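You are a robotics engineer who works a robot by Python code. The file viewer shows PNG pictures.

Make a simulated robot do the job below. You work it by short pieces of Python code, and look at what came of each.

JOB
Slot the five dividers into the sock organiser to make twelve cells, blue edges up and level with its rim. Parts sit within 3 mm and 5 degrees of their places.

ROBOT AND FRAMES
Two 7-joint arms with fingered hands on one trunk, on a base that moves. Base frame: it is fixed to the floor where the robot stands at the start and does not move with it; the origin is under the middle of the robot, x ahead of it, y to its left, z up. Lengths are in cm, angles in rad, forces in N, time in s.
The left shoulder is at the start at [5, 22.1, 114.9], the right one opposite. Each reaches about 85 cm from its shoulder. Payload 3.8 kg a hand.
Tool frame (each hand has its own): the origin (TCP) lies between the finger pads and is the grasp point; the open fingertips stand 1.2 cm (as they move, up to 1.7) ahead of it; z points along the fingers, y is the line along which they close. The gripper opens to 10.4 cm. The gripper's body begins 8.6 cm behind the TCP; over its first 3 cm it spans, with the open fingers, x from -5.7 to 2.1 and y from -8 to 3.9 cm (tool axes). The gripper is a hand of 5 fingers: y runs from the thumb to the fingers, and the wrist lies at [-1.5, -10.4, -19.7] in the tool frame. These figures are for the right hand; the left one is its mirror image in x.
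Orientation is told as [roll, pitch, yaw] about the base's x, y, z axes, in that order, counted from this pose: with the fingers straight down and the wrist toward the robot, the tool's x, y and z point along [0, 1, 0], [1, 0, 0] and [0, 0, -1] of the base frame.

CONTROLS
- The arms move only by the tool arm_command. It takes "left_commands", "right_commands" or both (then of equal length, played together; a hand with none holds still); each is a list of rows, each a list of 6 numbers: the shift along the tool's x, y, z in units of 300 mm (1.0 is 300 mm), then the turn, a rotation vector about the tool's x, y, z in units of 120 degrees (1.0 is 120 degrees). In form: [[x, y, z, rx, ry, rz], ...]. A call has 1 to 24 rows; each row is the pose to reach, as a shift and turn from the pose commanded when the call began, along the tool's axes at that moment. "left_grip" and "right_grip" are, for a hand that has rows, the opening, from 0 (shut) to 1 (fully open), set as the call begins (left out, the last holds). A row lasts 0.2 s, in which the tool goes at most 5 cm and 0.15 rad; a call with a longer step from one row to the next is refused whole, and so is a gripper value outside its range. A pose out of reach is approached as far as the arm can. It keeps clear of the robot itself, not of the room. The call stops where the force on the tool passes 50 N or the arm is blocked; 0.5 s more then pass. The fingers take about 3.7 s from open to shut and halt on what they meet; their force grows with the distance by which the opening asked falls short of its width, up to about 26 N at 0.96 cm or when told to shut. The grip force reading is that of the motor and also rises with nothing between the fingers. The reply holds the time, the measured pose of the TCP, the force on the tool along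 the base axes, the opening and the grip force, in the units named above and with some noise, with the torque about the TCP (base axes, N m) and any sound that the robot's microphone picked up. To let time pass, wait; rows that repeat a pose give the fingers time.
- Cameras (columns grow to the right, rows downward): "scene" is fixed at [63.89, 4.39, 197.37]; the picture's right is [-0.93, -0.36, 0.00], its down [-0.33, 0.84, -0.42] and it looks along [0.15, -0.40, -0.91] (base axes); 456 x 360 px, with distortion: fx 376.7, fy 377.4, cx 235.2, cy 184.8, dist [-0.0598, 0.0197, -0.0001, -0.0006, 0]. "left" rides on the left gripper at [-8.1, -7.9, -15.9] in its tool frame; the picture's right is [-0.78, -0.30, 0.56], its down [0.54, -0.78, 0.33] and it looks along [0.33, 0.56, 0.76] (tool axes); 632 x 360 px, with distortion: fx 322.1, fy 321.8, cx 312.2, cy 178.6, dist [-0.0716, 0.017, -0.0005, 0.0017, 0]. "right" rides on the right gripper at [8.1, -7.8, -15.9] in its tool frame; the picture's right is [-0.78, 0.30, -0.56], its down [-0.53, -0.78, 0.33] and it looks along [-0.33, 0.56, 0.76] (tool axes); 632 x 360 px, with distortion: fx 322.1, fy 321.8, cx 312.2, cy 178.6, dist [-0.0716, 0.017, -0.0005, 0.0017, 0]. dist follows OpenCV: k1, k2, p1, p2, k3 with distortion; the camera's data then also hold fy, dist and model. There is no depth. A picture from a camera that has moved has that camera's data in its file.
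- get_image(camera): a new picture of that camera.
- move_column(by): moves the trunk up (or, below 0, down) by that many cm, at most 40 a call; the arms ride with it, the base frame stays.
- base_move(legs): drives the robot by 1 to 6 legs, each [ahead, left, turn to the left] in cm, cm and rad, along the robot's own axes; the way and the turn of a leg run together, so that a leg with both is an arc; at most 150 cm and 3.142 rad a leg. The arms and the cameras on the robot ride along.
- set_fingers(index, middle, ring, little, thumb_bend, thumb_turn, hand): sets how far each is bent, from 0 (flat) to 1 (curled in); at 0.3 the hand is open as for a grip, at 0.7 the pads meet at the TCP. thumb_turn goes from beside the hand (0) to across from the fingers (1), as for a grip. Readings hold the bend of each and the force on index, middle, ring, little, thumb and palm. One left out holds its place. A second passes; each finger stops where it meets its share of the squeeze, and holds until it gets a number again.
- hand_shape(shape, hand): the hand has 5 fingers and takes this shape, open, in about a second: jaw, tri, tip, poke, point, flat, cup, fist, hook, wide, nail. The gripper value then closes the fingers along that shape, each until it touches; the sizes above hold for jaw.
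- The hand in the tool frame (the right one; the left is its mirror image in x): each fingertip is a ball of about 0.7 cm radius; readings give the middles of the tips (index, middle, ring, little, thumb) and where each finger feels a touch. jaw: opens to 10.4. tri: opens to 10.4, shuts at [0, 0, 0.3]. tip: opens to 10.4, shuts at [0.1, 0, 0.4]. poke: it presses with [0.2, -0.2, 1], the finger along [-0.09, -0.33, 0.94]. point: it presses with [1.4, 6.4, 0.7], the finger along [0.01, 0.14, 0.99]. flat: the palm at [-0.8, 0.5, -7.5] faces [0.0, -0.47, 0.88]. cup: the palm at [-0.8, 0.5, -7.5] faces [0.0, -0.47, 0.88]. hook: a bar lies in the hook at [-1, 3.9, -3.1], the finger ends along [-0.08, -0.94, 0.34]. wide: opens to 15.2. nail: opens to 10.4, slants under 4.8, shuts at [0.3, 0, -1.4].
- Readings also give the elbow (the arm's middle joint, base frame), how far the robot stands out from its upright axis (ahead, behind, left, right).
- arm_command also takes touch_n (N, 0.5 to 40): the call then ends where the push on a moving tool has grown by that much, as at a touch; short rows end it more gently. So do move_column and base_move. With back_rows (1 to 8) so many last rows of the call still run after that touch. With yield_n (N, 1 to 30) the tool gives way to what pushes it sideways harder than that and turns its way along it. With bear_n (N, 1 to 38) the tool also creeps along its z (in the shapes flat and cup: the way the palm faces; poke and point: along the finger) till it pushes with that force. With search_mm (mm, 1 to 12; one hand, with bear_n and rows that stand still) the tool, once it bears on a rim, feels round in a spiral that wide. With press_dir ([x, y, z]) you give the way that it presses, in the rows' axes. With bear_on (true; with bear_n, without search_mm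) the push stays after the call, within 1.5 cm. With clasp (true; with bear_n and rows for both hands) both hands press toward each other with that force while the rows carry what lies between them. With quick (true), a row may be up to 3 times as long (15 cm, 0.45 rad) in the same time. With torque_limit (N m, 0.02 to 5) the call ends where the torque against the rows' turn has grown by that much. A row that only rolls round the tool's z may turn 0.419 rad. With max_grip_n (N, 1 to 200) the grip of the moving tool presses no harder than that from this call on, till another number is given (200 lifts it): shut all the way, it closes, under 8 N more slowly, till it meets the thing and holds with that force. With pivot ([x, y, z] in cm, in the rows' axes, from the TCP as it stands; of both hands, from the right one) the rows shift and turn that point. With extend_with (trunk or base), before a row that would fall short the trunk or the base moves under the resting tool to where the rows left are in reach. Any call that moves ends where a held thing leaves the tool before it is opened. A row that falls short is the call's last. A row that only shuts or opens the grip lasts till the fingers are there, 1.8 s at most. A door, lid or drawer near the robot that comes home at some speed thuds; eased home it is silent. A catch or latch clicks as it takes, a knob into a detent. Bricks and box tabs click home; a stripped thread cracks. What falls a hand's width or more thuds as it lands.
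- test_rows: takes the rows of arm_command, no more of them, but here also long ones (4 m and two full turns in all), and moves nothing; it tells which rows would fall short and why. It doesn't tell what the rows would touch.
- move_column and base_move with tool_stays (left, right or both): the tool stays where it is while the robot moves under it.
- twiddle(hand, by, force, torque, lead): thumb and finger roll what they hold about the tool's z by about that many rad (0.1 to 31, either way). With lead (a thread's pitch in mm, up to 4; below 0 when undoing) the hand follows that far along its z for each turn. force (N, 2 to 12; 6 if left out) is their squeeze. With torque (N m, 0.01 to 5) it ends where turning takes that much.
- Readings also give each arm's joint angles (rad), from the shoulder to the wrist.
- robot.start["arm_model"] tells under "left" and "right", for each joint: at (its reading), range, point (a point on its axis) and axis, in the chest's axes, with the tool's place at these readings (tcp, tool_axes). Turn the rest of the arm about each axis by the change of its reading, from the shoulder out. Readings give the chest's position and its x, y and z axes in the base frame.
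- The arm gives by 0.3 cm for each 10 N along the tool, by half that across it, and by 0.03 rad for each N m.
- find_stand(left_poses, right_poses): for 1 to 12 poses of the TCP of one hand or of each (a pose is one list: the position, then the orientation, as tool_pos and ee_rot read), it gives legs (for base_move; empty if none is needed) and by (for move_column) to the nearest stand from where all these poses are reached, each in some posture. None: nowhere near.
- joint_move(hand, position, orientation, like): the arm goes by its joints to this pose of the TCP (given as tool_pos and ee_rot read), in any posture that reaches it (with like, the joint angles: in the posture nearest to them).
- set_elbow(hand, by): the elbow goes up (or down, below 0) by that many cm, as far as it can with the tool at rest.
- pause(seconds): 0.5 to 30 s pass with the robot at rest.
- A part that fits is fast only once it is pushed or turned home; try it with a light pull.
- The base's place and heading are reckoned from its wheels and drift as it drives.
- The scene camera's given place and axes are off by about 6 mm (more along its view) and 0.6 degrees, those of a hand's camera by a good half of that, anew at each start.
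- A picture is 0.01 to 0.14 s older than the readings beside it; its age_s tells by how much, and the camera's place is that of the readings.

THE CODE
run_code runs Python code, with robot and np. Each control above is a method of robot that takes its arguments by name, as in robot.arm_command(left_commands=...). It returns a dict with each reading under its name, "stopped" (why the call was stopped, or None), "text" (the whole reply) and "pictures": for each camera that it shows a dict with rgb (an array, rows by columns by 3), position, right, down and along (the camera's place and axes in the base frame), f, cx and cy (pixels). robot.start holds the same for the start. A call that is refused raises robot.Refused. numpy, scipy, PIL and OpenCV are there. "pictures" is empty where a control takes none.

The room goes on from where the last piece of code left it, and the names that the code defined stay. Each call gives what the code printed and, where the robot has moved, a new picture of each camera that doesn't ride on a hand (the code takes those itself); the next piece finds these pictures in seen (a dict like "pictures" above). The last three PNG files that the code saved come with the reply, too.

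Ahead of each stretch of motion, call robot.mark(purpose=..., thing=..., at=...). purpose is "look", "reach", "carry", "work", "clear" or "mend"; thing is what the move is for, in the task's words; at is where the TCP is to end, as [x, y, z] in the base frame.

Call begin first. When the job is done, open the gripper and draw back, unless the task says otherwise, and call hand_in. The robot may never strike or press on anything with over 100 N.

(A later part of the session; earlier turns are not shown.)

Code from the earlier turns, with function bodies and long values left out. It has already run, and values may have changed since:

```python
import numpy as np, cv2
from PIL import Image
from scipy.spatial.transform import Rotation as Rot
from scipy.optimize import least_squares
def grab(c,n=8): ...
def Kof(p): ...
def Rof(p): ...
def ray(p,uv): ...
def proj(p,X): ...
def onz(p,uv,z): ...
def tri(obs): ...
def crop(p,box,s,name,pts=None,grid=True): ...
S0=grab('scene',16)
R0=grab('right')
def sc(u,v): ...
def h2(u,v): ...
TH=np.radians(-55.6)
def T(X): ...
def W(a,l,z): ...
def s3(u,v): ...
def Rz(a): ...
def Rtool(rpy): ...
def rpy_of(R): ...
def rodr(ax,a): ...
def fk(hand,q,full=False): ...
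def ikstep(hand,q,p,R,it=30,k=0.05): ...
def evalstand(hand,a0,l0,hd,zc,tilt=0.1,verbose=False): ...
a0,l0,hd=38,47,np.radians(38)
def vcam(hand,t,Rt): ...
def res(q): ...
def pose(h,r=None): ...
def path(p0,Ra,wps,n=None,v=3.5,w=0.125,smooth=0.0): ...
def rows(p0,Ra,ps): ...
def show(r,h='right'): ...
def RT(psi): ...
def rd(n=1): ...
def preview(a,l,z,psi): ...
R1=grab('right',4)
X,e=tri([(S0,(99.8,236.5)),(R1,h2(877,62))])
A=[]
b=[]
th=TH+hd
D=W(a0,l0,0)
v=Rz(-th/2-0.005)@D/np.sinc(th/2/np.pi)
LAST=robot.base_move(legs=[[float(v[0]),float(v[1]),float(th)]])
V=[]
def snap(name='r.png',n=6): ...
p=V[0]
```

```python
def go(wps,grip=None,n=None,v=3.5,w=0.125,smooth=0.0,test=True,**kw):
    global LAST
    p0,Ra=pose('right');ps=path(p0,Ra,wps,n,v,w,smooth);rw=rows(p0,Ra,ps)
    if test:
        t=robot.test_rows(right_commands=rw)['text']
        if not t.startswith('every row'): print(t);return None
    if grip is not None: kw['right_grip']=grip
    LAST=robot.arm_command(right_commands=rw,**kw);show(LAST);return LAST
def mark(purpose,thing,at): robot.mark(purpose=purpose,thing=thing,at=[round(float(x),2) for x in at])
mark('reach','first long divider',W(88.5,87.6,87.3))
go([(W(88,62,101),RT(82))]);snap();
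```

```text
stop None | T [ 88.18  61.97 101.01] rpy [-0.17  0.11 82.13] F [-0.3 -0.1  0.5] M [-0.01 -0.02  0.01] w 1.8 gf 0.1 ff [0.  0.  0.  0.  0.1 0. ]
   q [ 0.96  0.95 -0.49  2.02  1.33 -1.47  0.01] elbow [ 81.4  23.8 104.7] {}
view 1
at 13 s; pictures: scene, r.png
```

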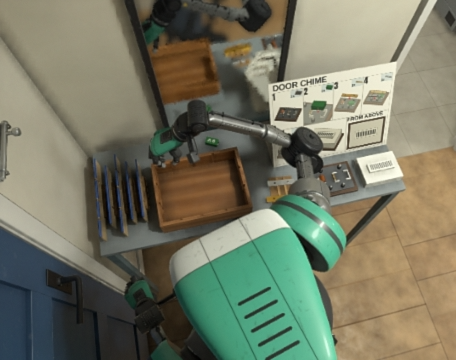

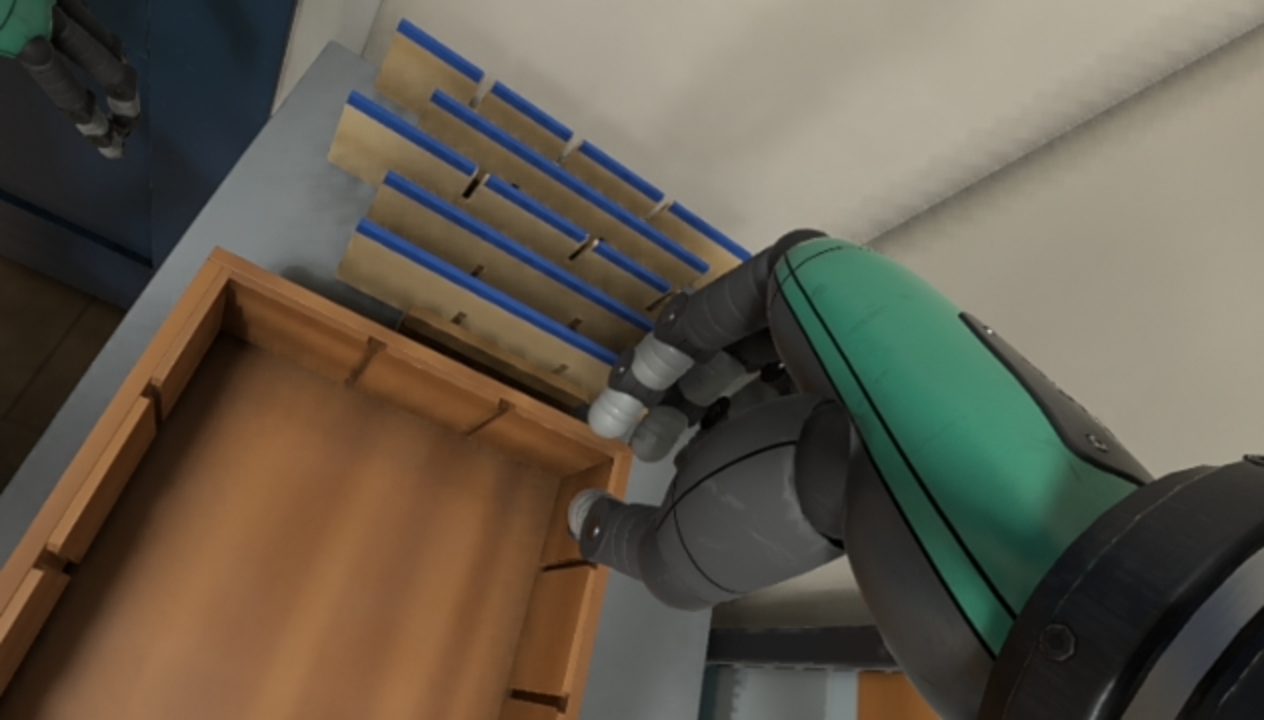

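```python
p=V[1]
crop(p,(155,0,335,150),7,'a.png');crop(p,(90,110,330,260),5,'b.png')
S1=grab('scene',4);crop(S1,(135,100,215,175),12,'c.png')
for a,b in [((147.3,14.3),h2(217,247)),((309.3,87.3),h2(633,447)),((154,25.5),h2(229,278)),((193.5,5.5),h2(362,217))]:
    X,e=tri([(V[0],a),(V[1],b)]);print(T(X).round(2),e)
```

```text
[73.82 69.34 88.84] [array([-0.1, -0.1]), array([0.1, 0.1])]
[95.83 69.14 88.74] [array([-0.7, -0.1]), array([0.9, 0.3])]
[74.81 68.39 88.6 ] [array([-0.2, -0.1]), array([0.2, 0.2])]
[78.3  74.29 88.56] [array([-0.1, -0.1]), array([0.2, 0.1])]
at 13 s; pictures: a.png, b.png, c.png
```

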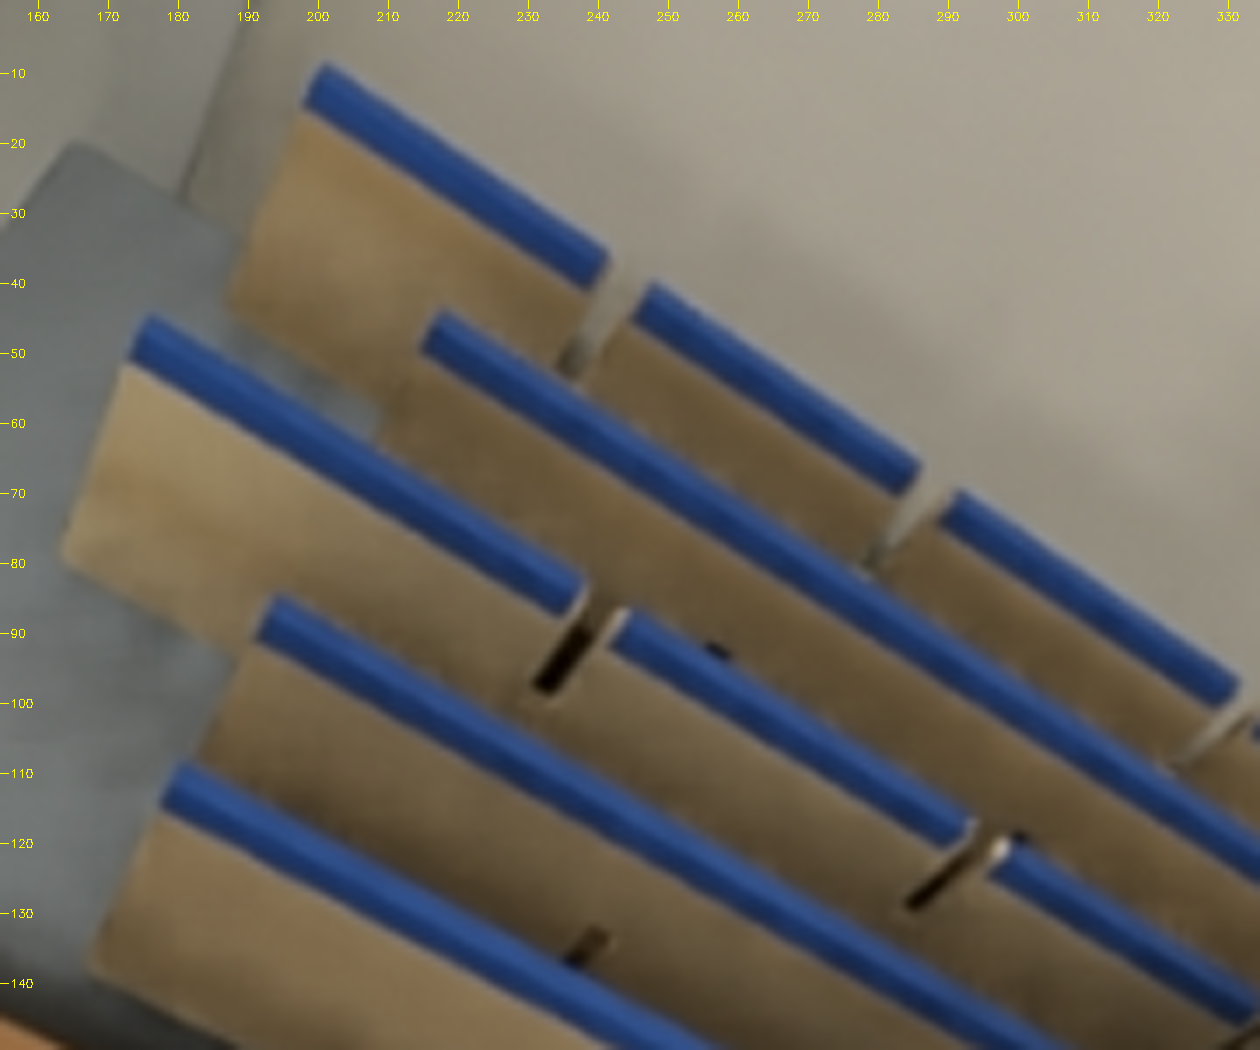

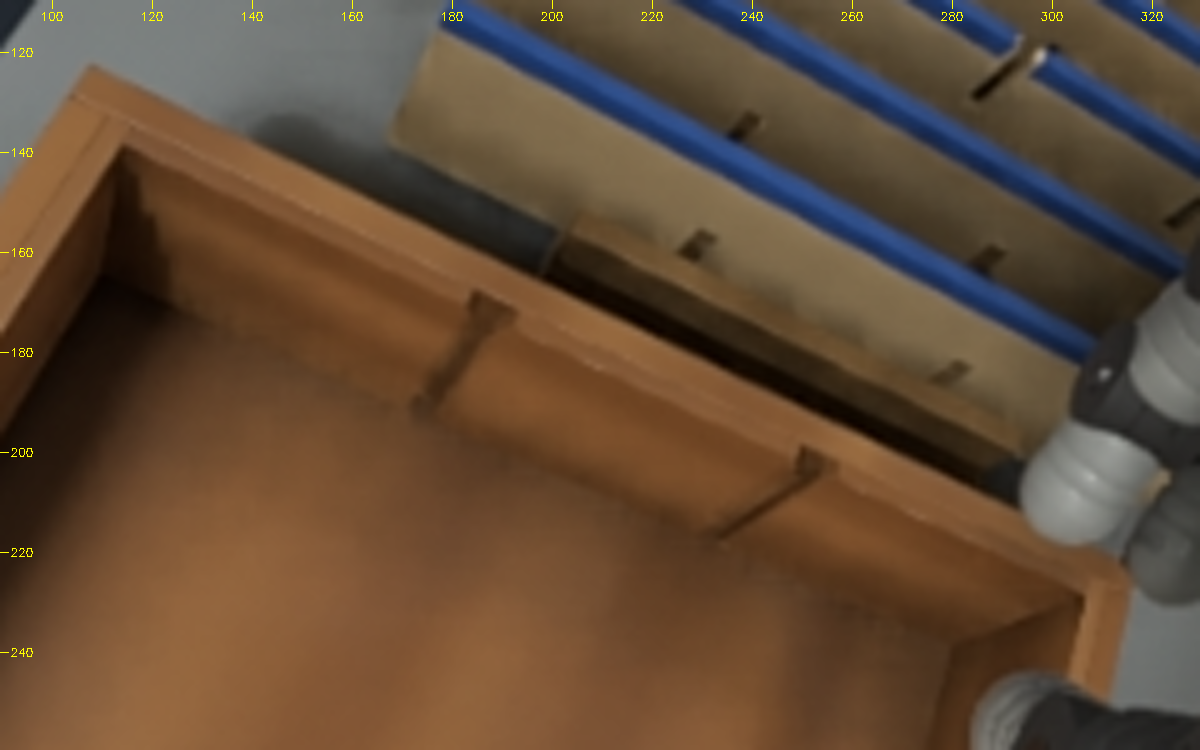

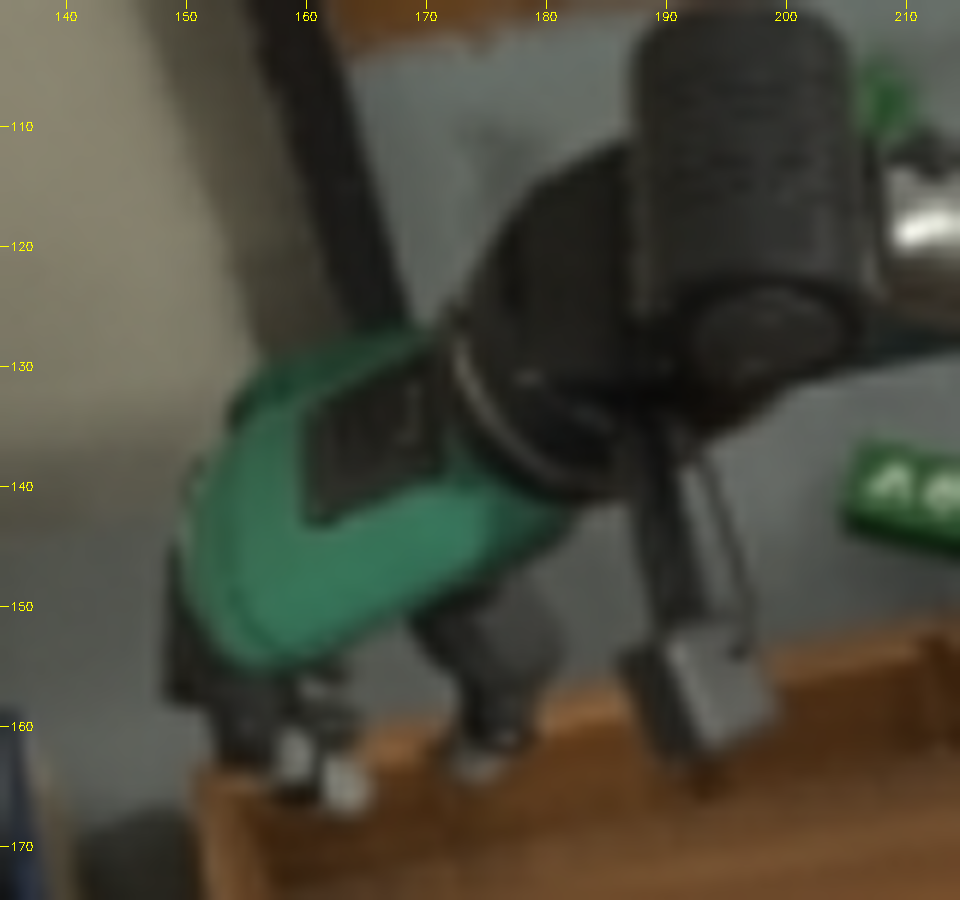

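```python
zt=88.6
for nm,uvs in dict(d0=[(201,8.3),(241.7,35.7),(247.7,39.7),(286.3,65.6),(291.3,69),(331.7,96.7),(376,127.5)],d1=[(217.7,43.7),(354.7,132.8)],d2=[(176,44.3),(238,82.5),(244.7,86.3),(293.3,116.5),(298.5,119.5)],d3=[(194.3,84.3),(326,161)],d4=[(180.6,108.3),(308,177.3)]).items():
    print(nm,[T(onz(V[1],uv,zt))[:2].round(2).tolist() for uv in uvs])
print('V0 far ends',[T(onz(V[0],uv,zt))[:2].round(2).tolist() for uv in [(341.3,22.5),(325.3,26),(342.3,49.5),(325.2,55.3),(325.3,71)]])
def onl(p,uv,l):
    o,d=ray(p,uv);o=T(o);d=T(d);return o+d*(l-o[1])/d[1]
def ona(p,uv,a):
    o,d=ray(p,uv);o=T(o);d=T(d);return o+d*(a-o[0])/d[0]
print('slots d4',[onl(V[0],uv,73.9).round(2) for uv in [(234.3,46),(276.3,65.5),(191.8,10.8),(322.7,75)]],[onl(V[1],uv,73.9).round(2) for uv in [(231.3,156),(282.5,182.3),(167,138),(177.3,114)]])
t,Rt=pose('right');tips=np.array(LAST['right_fingertips'])@Rt.T+t
uv=proj(V[1],tips);print(uv)
crop(V[1],(270,140,400,310),6,'a.png',pts=list(uv)+list(proj(V[1],np.array([[0,y,z] for y in (-2,-3,-4,-5) for z in (0,-1,-2,-3)])@Rt.T+t)));
```

```text
d0 [[74.95, 87.89], [80.33, 87.78], [81.16, 87.78], [86.81, 87.72], [87.59, 87.71], [94.28, 87.58], [102.65, 87.42]]
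d1 [[78.4, 84.43], [99.01, 84.1]]
d2 [[74.86, 81.1], [82.22, 80.95], [83.06, 80.97], [89.72, 80.84], [90.47, 80.85]]
d3 [[78.32, 77.66], [95.43, 77.38]]
d4 [[78.27, 74.26], [93.52, 74.04]]
V0 far ends [[102.61, 87.42], [99.01, 84.09], [102.58, 80.7], [98.94, 77.27], [98.94, 73.95]]
slots d4 [array([85.15, 73.9 , 85.46]), array([92.01, 73.9 , 85.38]), array([78.33, 73.9 , 88.  ]), array([99.1 , 73.9 , 87.68])] [array([85.17, 73.9 , 85.42]), array([92.04, 73.9 , 85.26]), array([78.35, 73.9 , 82.63]), array([78.24, 73.9 , 87.98])]
[[307.81680728 214.12765917]
 [327.35985341 228.05602762]
 [350.55102393 238.27607056]
 [380.59579394 241.41166909]
 [299.42444603 264.68403352]]
at 13 s; pictures: a.png
```

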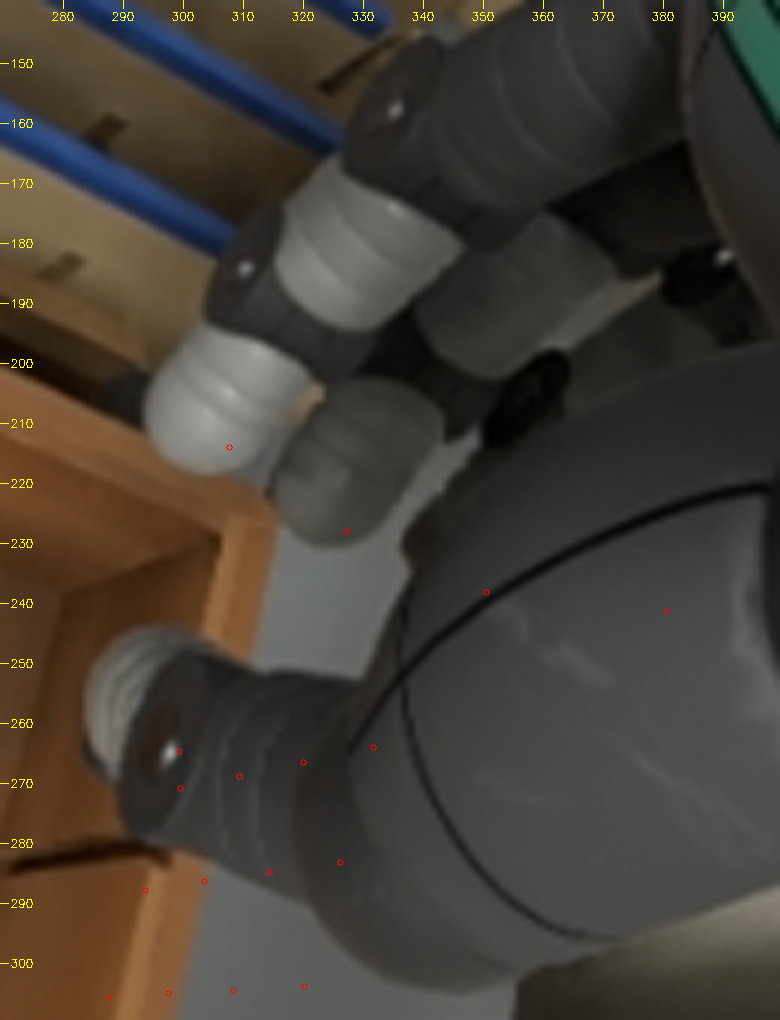

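```python
for p,r in [(R0,robot.start),(V[0],V[0]['rd']),(V[1],V[1]['rd'])]:
    t,Rt=pose('right',r);print((Rt.T@(p['position']-t)).round(3),np.degrees(Rot.from_matrix(Rof(p)@Rt).as_rotvec()).round(3))
crop(R0,(305,130,375,190),12,'a.png',pts=proj(R0,np.array(robot.start['right_fingertips'])@pose('right',robot.start)[1].T+pose('right',robot.start)[0]))
crop(R0,(245,295,305,360),12,'b.png',pts=proj(R0,np.array(robot.start['right_fingertips'])@pose('right',robot.start)[1].T+pose('right',robot.start)[0]))
crop(R1,(275,185,350,280),12,'c.png');
```

```text
[  8.156  -7.732 -15.836] [  38.387  -38.393 -143.65 ]
[  8.078  -7.751 -15.87 ] [  38.609  -38.599 -143.541]
[  8.23   -7.792 -15.809] [  38.618  -38.67  -143.574]
at 13 s; pictures: a.png, b.png, c.png
```

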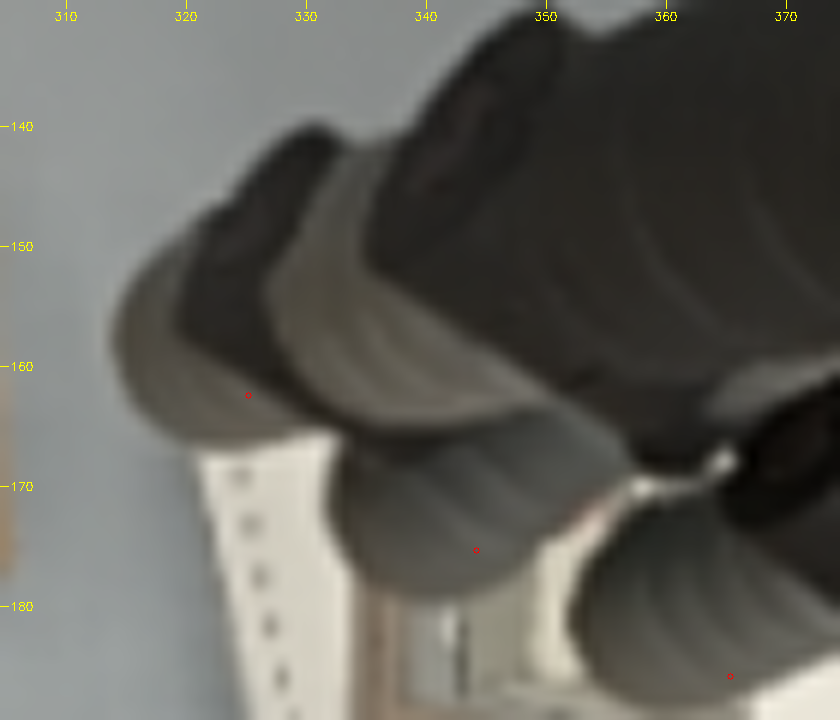

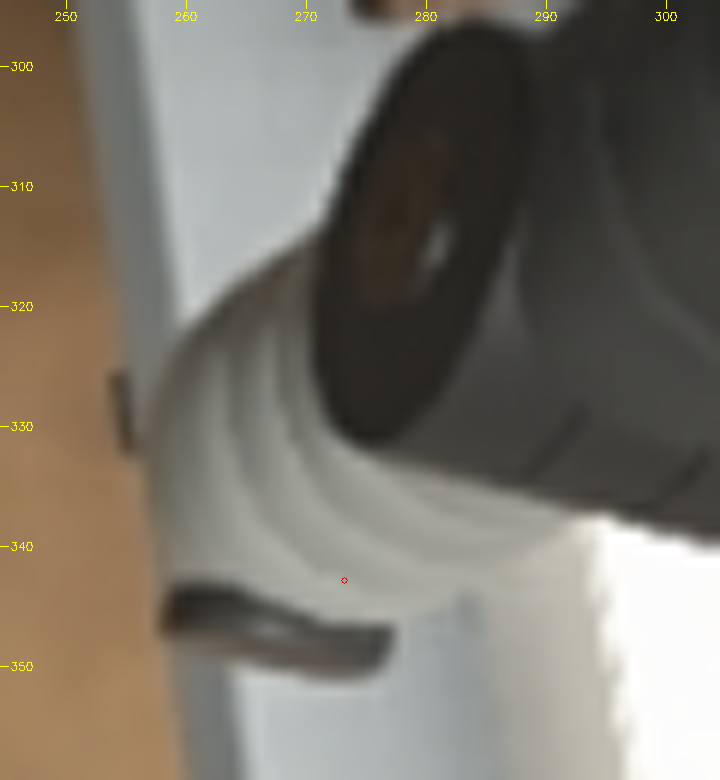

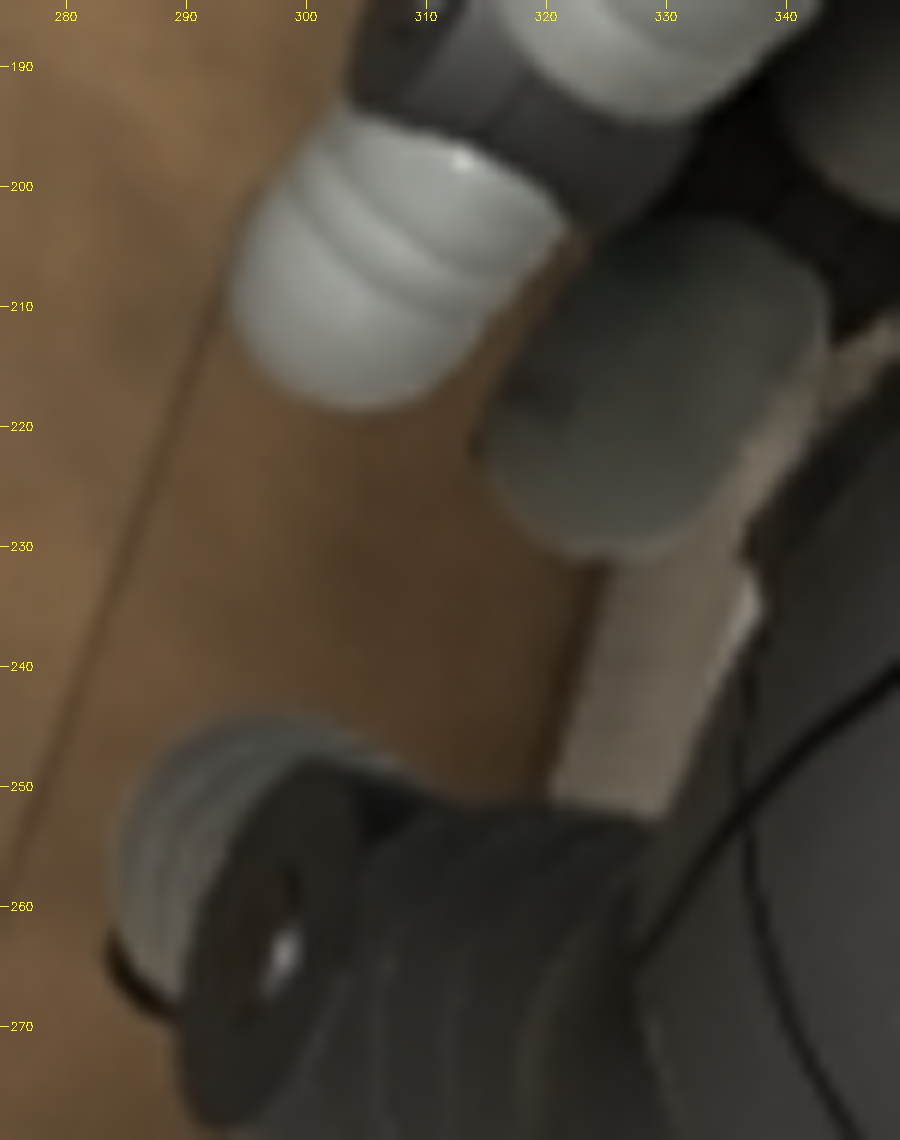

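```python
from scipy.ndimage import map_coordinates, gaussian_filter1d
TW=Rz(-TH)
MC=np.array([8.13,-7.77,-15.86]);MR=Rot.from_rotvec(np.radians([38.55,-38.55,-143.59])).as_matrix()  # cam<-tool
KF=np.array([322.1,321.8]);KC=np.array([312.2,178.6]);KD=[-0.0716,0.017,-0.0005,0.0017]
def pcam(Xc):
    x=Xc[...,0]/Xc[...,2];y=Xc[...,1]/Xc[...,2];r2=x*x+y*y;k=1+KD[0]*r2+KD[1]*r2*r2
    return np.stack([x*k+2*KD[2]*x*y+KD[3]*(r2+2*x*x),y*k+KD[2]*(r2+2*y*y)+2*KD[3]*x*y],-1)*KF+KC
def toolT(i):
    p=V[i];Rt=TW@Rof(p).T@MR;return T(p['position'])-Rt@MC,Rt
def rv(v): return Rot.from_rotvec(v).as_matrix()
def ptool(Q,Xt): return pcam(((Xt-MC-Q['mt'])@MR.T)@rv(Q['mr']).T)
def toolQ(Q,i):
    t,Rt=toolT(i)
    if 'v%d'%i in Q: d=Q['v%d'%i];t=t+d[:3];Rt=rv(d[3:])@Rt
    return t,Rt
def pview(Q,i,X):
    t,Rt=toolQ(Q,i);return ptool(Q,(np.array(X,float)-t)@Rt)
def rayQ(Q,i,uv):
    n=cv2.undistortPoints(np.array([[uv]],float),Kof(V[0]),np.array(V[0]['dist'],float))[0,0]
    t,Rt=toolQ(Q,i);return t+Rt@(MC+Q['mt']),Rt@MR.T@rv(Q['mr']).T@np.array([n[0],n[1],1])
def hit(Q,i,uv,k,val,frame=None):
    o,d=rayQ(Q,i,uv)
    if frame is not None: t,R=frame;o=R.T@(o-t);d=R.T@d
    return o+d*(val-o[k])/d[k]
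def fbox(Q,key='box'): b=Q[key];return np.array([b[0],b[1],Q['zr'][0]]),Rz(b[2])
def inbox(Q,X,key='box'): t,R=fbox(Q,key);return np.array(X,float)@R.T+t
def fdiv(Q,k): d=Q['d%d'%k];return d[:3],Rz(d[3])
def indiv(Q,k,X): t,R=fdiv(Q,k);return np.array(X,float)@R.T+t
Q=dict(mt=np.zeros(3),mr=np.zeros(3),box=np.array([85.1,54.6,-0.014]),zr=np.array([88.6]),H=np.array([11.05,14.5]),wall=np.array([1.0]),hb=np.array([6.5]),
       ga=np.array([-3.43,3.43]),gl=np.array([-6.1,1.4,7.9]),L=np.array([13.85,10.35]),th=np.array([0.3]),hd=np.array([6.0]),band=np.array([0.8]))
for k in range(5): Q['d%d'%k]=np.array([89.1,87.2-3.39*k,88.6,-0.014])
PRI=dict(mt=(np.zeros(3),0.35),mr=(np.zeros(3),0.006),th=(np.array([0.3]),0.1),band=(np.array([0.8]),0.3))
TIPS=[(robot.start['right_fingertips'][0],(323.2,157.5),.6),(robot.start['right_fingertips'][1],(341.1,170.4),.6),(robot.start['right_fingertips'][2],(361.1,179.6),.8),(robot.start['right_fingertips'][4],(271.5,332),2),
      ([0.56,1.6,0.34],(304.6,208.0),.5),([-1.14,1.57,0.45],(324.8,220.7),.5),([0.03,-1.6,0.21],(296.2,256.6),.7)]
HANDM=np.zeros((360,632),np.uint8)
cv2.fillPoly(HANDM,[(np.array([(560,500),(578,410),(610,345),(660,285),(760,235),(800,218),(900,242),(1000,318),(1150,465),(1264,440),(1264,720),(945,720),(880,645),(842,570),(740,605),(690,620),(630,590),(565,555)])/2).astype(np.int32)],1)
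def lum(i):
    if 'Y' not in V[i]: V[i]['Y']=V[i]['rgb'].astype(float)
    return V[i]['Y']
def edge(i,fn,r=2.5,step=6,mode='rgb',thr=4,s0=0.04,s1=0.96,mask=True):
    A,B=fn(Q);uv=pview(Q,i,[A,B]);n=int(np.clip(np.linalg.norm(uv[1]-uv[0])*(s1-s0)/step,2,60));s=np.linspace(s0,s1,n)[:,None]
    X=A+(B-A)*s;U=pview(Q,i,X);D=pview(Q,i,X+(B-A)*1e-3)-U;D/=np.linalg.norm(D,axis=1)[:,None];N=np.c_[-D[:,1],D[:,0]]
    im=lum(i);ts=np.arange(-r-1,r+1.01,0.25);out=[]
    for u,d,nn,ss in zip(U,D,N,s[:,0]):
        if not(4<u[0]<627 and 4<u[1]<355) or (mask and HANDM[int(u[1]),int(u[0])]): continue
        G=u+ts[:,None,None]*nn+np.arange(-2,2.1,1)[None,:,None]*d
        pr=np.stack([map_coordinates(im[...,c],[G[...,1],G[...,0]],order=1).mean(1) for c in range(3)],1)
        g=gaussian_filter1d(pr,2.5,axis=0,order=1,mode='nearest')*4
        if mode=='rgb': m=np.linalg.norm(g,axis=1)/1.7
        elif mode=='y': m=np.abs(g@[.3,.59,.11])
        elif mode=='b': m=np.abs(g[:,2]-g[:,0])
        j=4+np.argmax(m[4:-4])
        if j in(4,len(m)-5) or m[j]<thr: continue
        dj=0.5*(m[j-1]-m[j+1])/(m[j-1]-2*m[j]+m[j+1]);out.append(np.r_[ss,u+(ts[j]+.25*dj)*nn,nn])
    return np.array(out).reshape(-1,5)
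def solve(keys,pts,eds,tips=True,verbose=True):
    sz=[len(Q[k]) for k in keys];x0=np.concatenate([Q[k] for k in keys])
    def un(x):
        q=dict(Q);o=0
        for k,n in zip(keys,sz): q[k]=x[o:o+n];o+=n
        return q
    def f(x):
        q=un(x);rr=[(x-x0)*0.02]
        for k in keys:
            if k in PRI: rr.append((q[k]-PRI[k][0])/PRI[k][1])
            if k[0]=='v': rr.append(q[k]/np.array([.03,.03,.03,.001,.001,.001]))
        npri=sum(len(a) for a in rr)
        if tips and 'mt' in keys:
            for X,uv,s in TIPS: rr.append((ptool(q,np.array(X))-uv)/s)
        for i,fn,uv,s in pts: rr.append((pview(q,i,fn(q))-uv)/s)
        for i,fn,E,s in eds:
            if len(E): A,B=fn(q);rr.append(((pview(q,i,A+(B-A)*E[:,:1])-E[:,1:3])*E[:,3:]).sum(1)/s)
        r=np.concatenate(rr);z=r[npri:];r[npri:]=np.sign(z)*np.sqrt(2*(np.sqrt(1+z*z)-1));return r
    s=least_squares(f,x0,x_scale='jac');Q.update({k:v.copy() for k,v in un(s.x).items()})
    sd=np.sqrt(np.diag(np.linalg.pinv(s.jac.T@s.jac)));o=0
    if verbose:
        print('cost',round(s.cost,1),'n',len(s.fun))
        for k,n in zip(keys,sz): print(' ',k,Q[k].round(4),'+-',sd[o:o+n].round(3));o+=n
def bc(sa,sl,inner=0,dz=0,key='box'): return lambda q:inbox(q,[sa*(q['H'][0]-inner*q['wall'][0]),sl*(q['H'][1]-inner*q['wall'][0]),-dz*q['hb'][0]],key)
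def dc(k,sx,sy,dz): return lambda q:indiv(q,k,[sx*q['L'][0 if k in(0,2) else 1],sy*q['th'][0]/2,{0:0,1:-q['band'][0],2:-q['hd'][0]}[dz]])
def seg(f,g): return lambda q:(f(q),g(q))
PTS=[(0,bc(-1,1),(147.3,14.3),.7),(0,bc(1,1),(309.3,87.3),.7),(0,bc(1,-1),(302.3,297),1.5),(0,bc(-1,-1),(55.3,281),.7),(1,bc(-1,1),(107.8,122.2),.7),(1,bc(1,1),(316.3,223.3),.7),
 (0,bc(-1,1,1),(154.3,25.5),.7),(0,bc(-1,-1,1),(76.7,268),.7),(0,bc(1,-1,1),(294,290.3),.7),(1,bc(-1,1,1),(114.2,138.6),.7),(1,bc(1,1,1),(306.5,228.3),.7),(0,bc(1,1,1),(302.3,90),.7)]
for k,uv in enumerate([(201,8.3),(217.7,43.7),(176,44.3),(194.3,84.3),(180.6,108.3)]): PTS.append((1,dc(k,-1,1,0),uv,.6))
for k,uv in enumerate([(341.3,22.5),(325.3,26),(342.3,49.5),(325.2,55.3),(325.3,71)]): PTS.append((0,dc(k,1,1,0),uv,.6))
PTS+=[(0,dc(4,-1,1,0),(193.8,5.3),.6),(1,dc(4,-1,-1,2),(167,138),.7),(1,dc(2,-1,-1,2),(163,79),.7),(1,dc(0,-1,-1,2),(186.5,43),.7)]
def boxsegs(key='box'):
    cs=[(-1,-1),(-1,1),(1,1),(1,-1)];return [seg(bc(*cs[j],inn,key=key),bc(*cs[(j+1)%4],inn,key=key)) for inn in(0,1) for j in range(4)]
KEYS=['mt','mr','box','zr','H','wall','L','th','hd','band']+['d%d'%k for k in range(5)]
solve(KEYS,PTS,[],verbose=False)
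def rackedges(i,ks):
    o=[]
    for k in ks:
        for fn in (seg(dc(k,-1,1,0),dc(k,1,1,0)),seg(dc(k,-1,-1,1),dc(k,1,-1,1))): o.append((i,fn,edge(i,fn,step=8),.5))
    return o
def boxedges(i,js,key='box'): return [(i,fn,edge(i,fn,r=1.75,step=8),.6) for j,fn in enumerate(boxsegs(key)) if j in js]
for it in range(2):
    EDS=rackedges(0,range(5))+rackedges(1,range(5))+boxedges(0,[0,1,2,4,5,6,7])+boxedges(1,[0,1,2,4,5,6])
    solve(KEYS,PTS,EDS,verbose=it==1)
def overlay(i,box,s,name,segs=(),eds=(),pts=()):
    a=crop(V[i],box,s,name);f=lambda uv:np.round(((np.array(uv)-box[:2]+.5)*s-.5)*16).astype(np.int32)
    for fn in segs:
        A,B=fn(Q) if callable(fn) else fn;cv2.polylines(a,[f(pview(Q,i,A+(B-A)*np.linspace(0,1,20)[:,None]))],False,(0,255,0),1,cv2.LINE_AA,4)
    for j,fn,E,_ in eds:
        if j==i:
            for e in E: cv2.circle(a,tuple(int(x) for x in f(e[1:3])),32,(255,0,0),-1,cv2.LINE_AA,4)
    for X in pts: cv2.circle(a,tuple(int(x) for x in f(pview(Q,i,X))),40,(0,255,255),1,cv2.LINE_AA,4)
    Image.fromarray(a).save(name);return a
overlay(0,(40,0,360,310),4,'a.png',eds=EDS);overlay(1,(0,0,400,360),3,'b.png',eds=EDS);
```

```text
cost 46.0 n 661
  mt [-0.1644 -0.3867 -0.1819] +- [0.064 0.058 0.102]
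  mr [ 0.0017  0.0007 -0.0008] +- [0.001 0.002 0.001]
  box [ 8.46711e+01  5.43129e+01 -1.43000e-02] +- [0.081 0.056 0.001]
  zr [88.7881] +- [0.136]
  H [11.1    14.6175] +- [0.029 0.021]
  wall [1.1031] +- [0.007]
  L [13.9231 10.356 ] +- [0.068 0.046]
  th [0.476] +- [0.041]
  hd [5.8304] +- [0.104]
  band [0.6417] +- [0.042]
  d0 [ 8.89645e+01  8.73273e+01  8.84351e+01 -1.53000e-02] +- [0.095 0.183 0.205 0.003]
  d1 [ 8.88849e+01  8.39259e+01  8.84518e+01 -1.50000e-02] +- [0.094 0.153 0.191 0.003]
  d2 [ 8.88842e+01  8.04569e+01  8.85108e+01 -1.34000e-02] +- [0.096 0.126 0.176 0.003]
  d3 [ 8.87867e+01  7.70190e+01  8.85462e+01 -1.50000e-02] +- [0.093 0.101 0.16  0.003]
  d4 [ 8.87536e+01  7.35729e+01  8.85953e+01 -1.50000e-02] +- [0.091 0.087 0.15  0.003]
at 13 s; pictures: a.png, b.png
```

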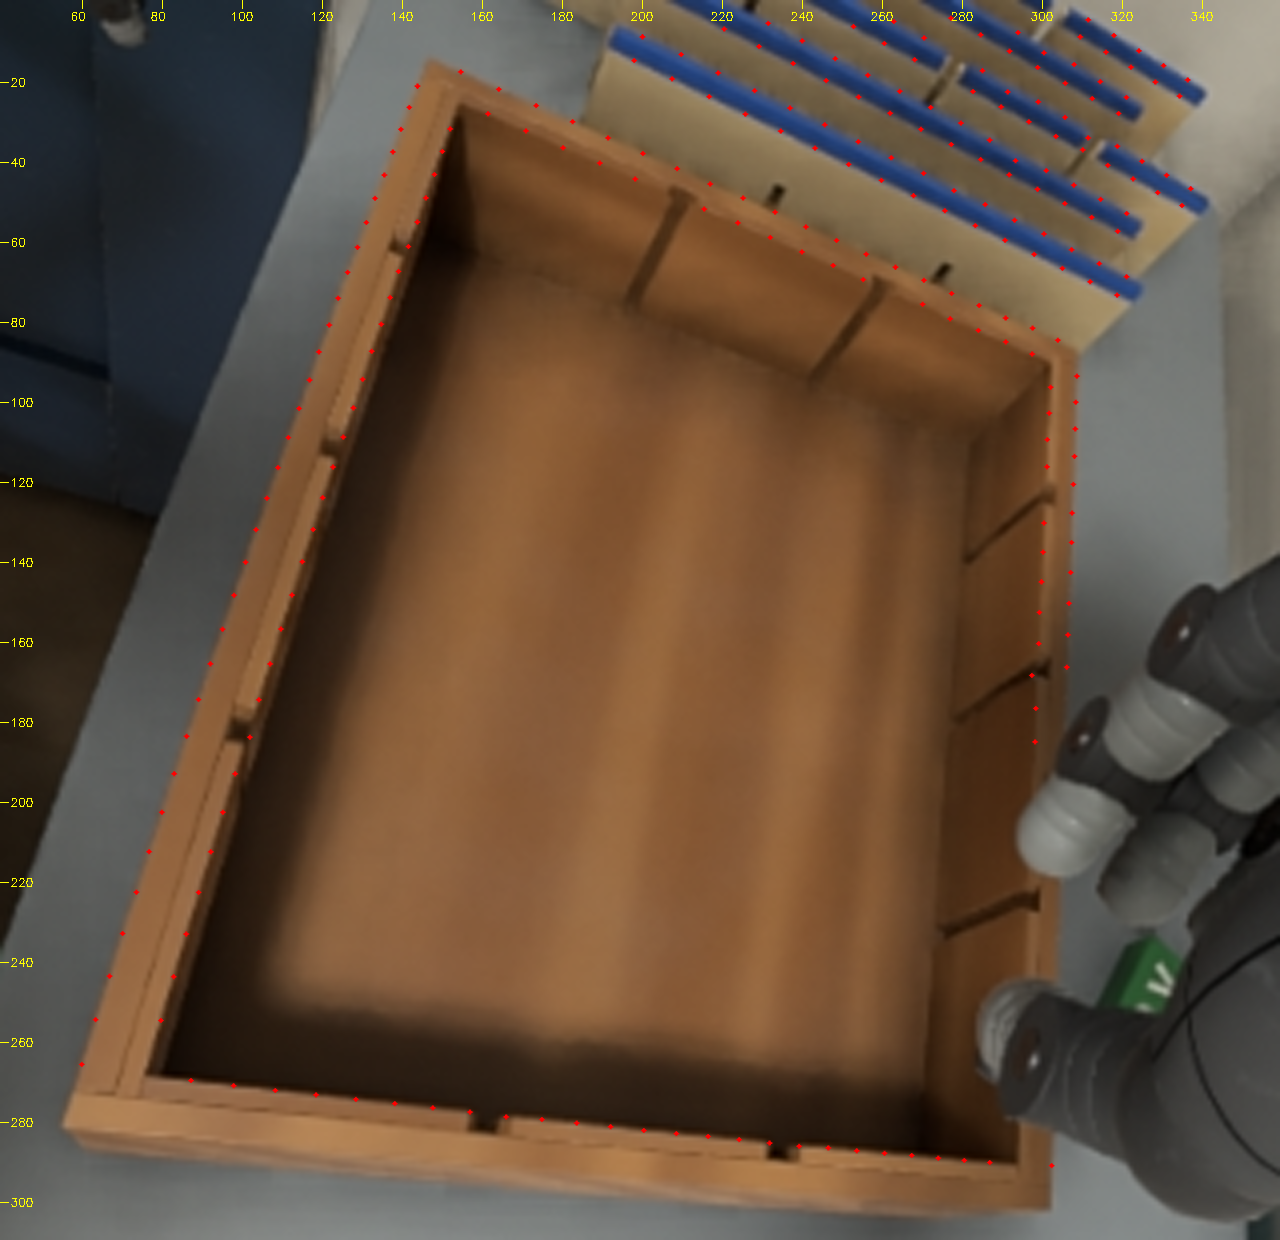

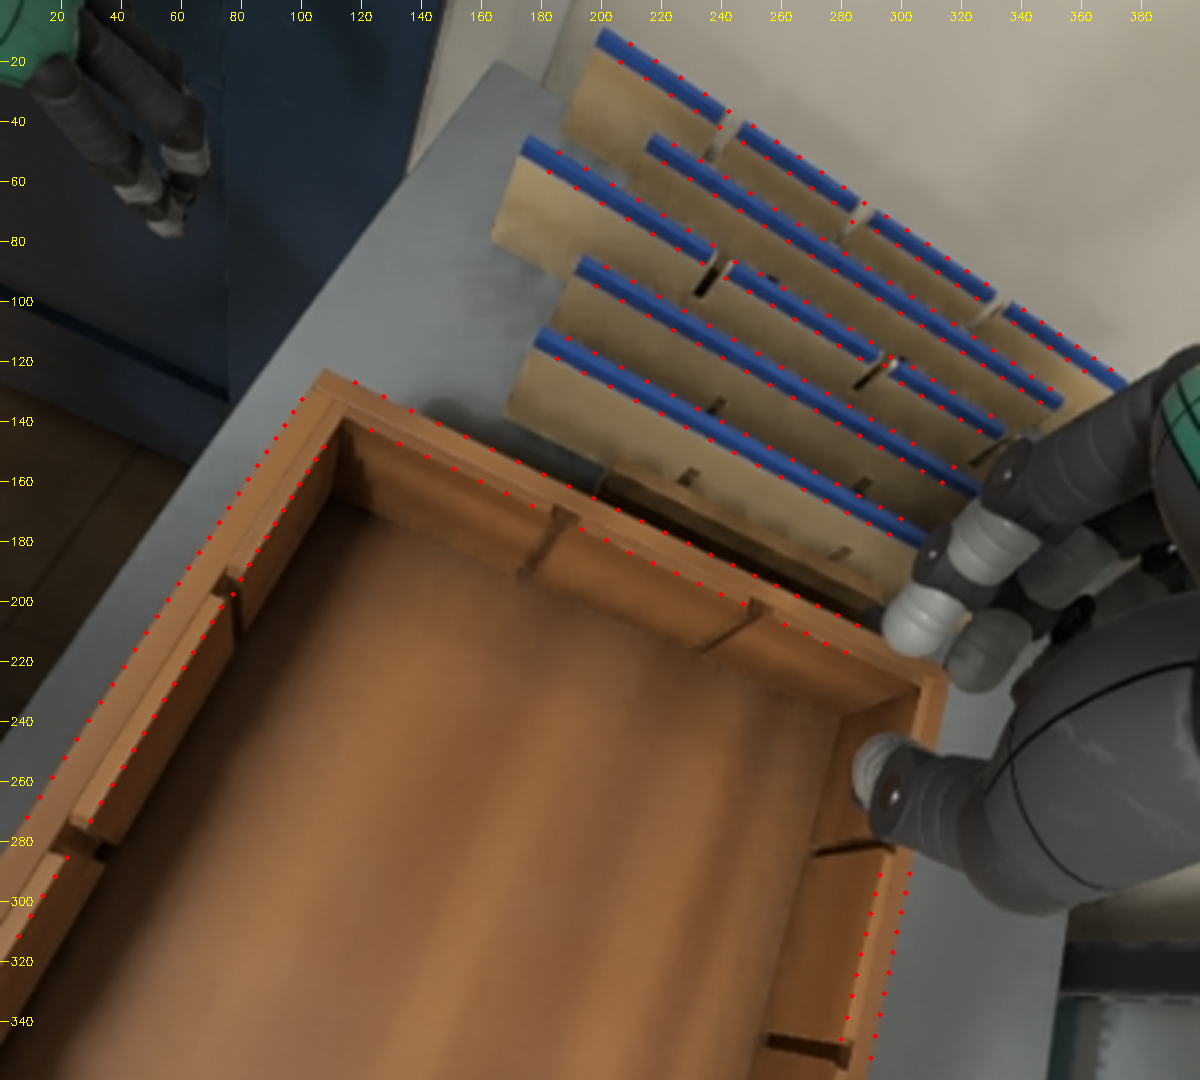

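```python
def rect(i,a0_,a1_,l0_,l1_,z=0,s=60,key='box'):
    aa=np.arange(a1_,a0_,-1/s);ll=np.arange(l1_,l0_,-1/s);A,Lg=np.meshgrid(aa,ll,indexing='ij')
    uv=pview(Q,i,inbox(Q,np.stack([A,Lg,np.full_like(A,z)],-1).reshape(-1,3),key)).reshape(A.shape+(2,)).astype(np.float32)
    return cv2.remap(V[i]['rgb'],uv[...,0],uv[...,1],cv2.INTER_CUBIC)
def groovesheet(iv,name,s=80):
    rowsim=[]
    for i in iv:
        ims=[];Ha,Hl=Q['H']-Q['wall'][0]+.25
        for (a,l) in [(g,sg*Hl) for g in Q['ga'] for sg in(1,-1)]+[(sg*Ha,g) for g in Q['gl'] for sg in (1,-1)]:
            im=rect(i,a-.8,a+.8,l-.8,l+.8,s=s)[:126,:126].copy();c=int(.8*s)
            im[c,::4]=(0,255,0);im[::4,c]=(0,255,0);im[:,-1]=255;im[-1]=255;ims.append(im)
        rowsim.append(np.hstack(ims))
    Image.fromarray(np.vstack(rowsim)).save(name)
groovesheet([0,1],'g.png')
go([(W(88.9,85,94.5),RT(89.2)),(W(88.9,87.15,91.3),RT(89.2))],smooth=0.7);snap();print(toolT(2)[0])
```

```text
stop None | T [88.92 87.25 91.37] rpy [ 0.4  -0.23 89.06] F [0.3 0.6 0.2] M [ 0.02 -0.03  0.  ] w 1.8 gf 0.0 ff [0.  0.  0.  0.  0.1 0. ]
   q [ 1.26  0.18 -0.85  1.07  1.03 -1.22 -0.28] elbow [ 79.   46.7 104.3] {}
view 2
[88.69016576 87.21144858 91.41936525]
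at 16 s; pictures: scene, g.png, r.png
```

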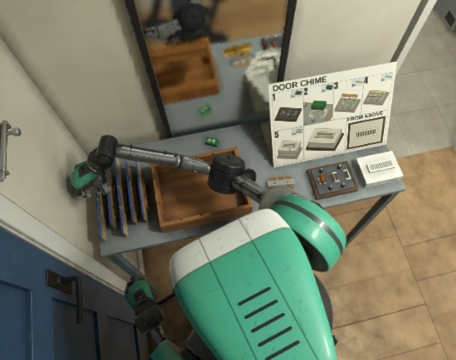

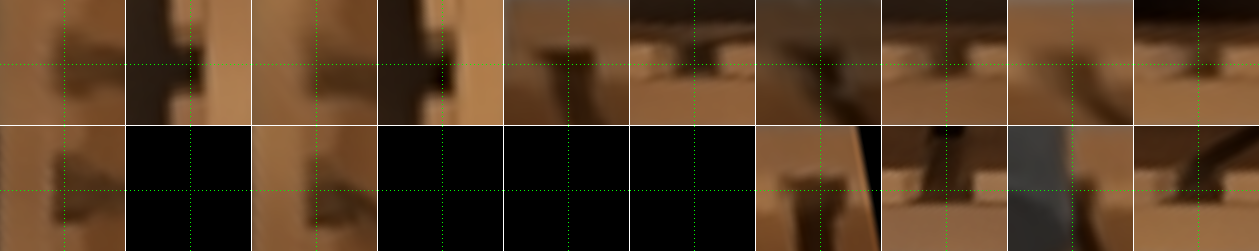

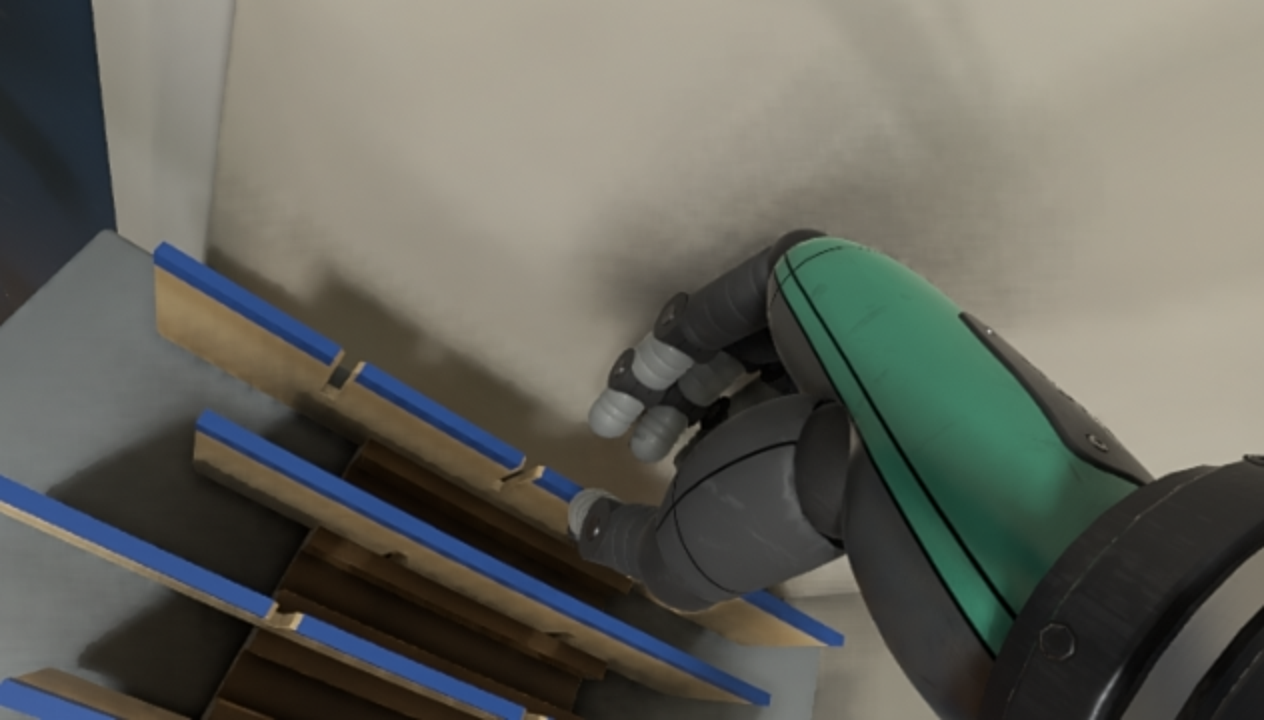

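```python
print(V[2]['position'],V[2]['along']);V.pop();snap();print(V[2]['position'],V[2]['along'])
def tp(i): t,R=toolT(i);print('tool',i,t.round(3),np.degrees(rpy_of(R)).round(3))
for i in range(3): tp(i)
def divsegs(k): return [seg(dc(k,-1,1,0),dc(k,1,1,0)),seg(dc(k,-1,-1,0),dc(k,1,-1,0)),seg(dc(k,-1,-1,1),dc(k,1,-1,1)),seg(dc(k,-1,-1,2),dc(k,1,-1,2)),seg(dc(k,-1,-1,0),dc(k,-1,-1,2)),seg(dc(k,1,-1,0),dc(k,1,-1,2)),seg(dc(k,-1,-1,0),dc(k,-1,1,0)),seg(dc(k,1,-1,0),dc(k,1,1,0))]
overlay(2,(0,100,440,360),3,'a.png',segs=sum([divsegs(k) for k in range(4)],[]))
crop(V[2],(65,110,205,240),8,'b.png');crop(V[2],(330,280,440,360),10,'c.png');
```

```text
[111.12 -21.46 107.3 ] [ 0.6475  0.0309 -0.7615]
view 2
[111.12 -21.46 107.3 ] [ 0.6475  0.0309 -0.7615]
tool 0 [ 86.37   42.665 103.942] [ 1.4000e-02 -1.0500e-01  6.9945e+01]
tool 1 [ 88.091  61.984 100.976] [-1.9300e-01  1.4000e-02  8.2115e+01]
tool 2 [88.69  87.211 91.419] [ 0.276 -0.135 88.884]
at 16 s; pictures: a.png, b.png, c.png
```

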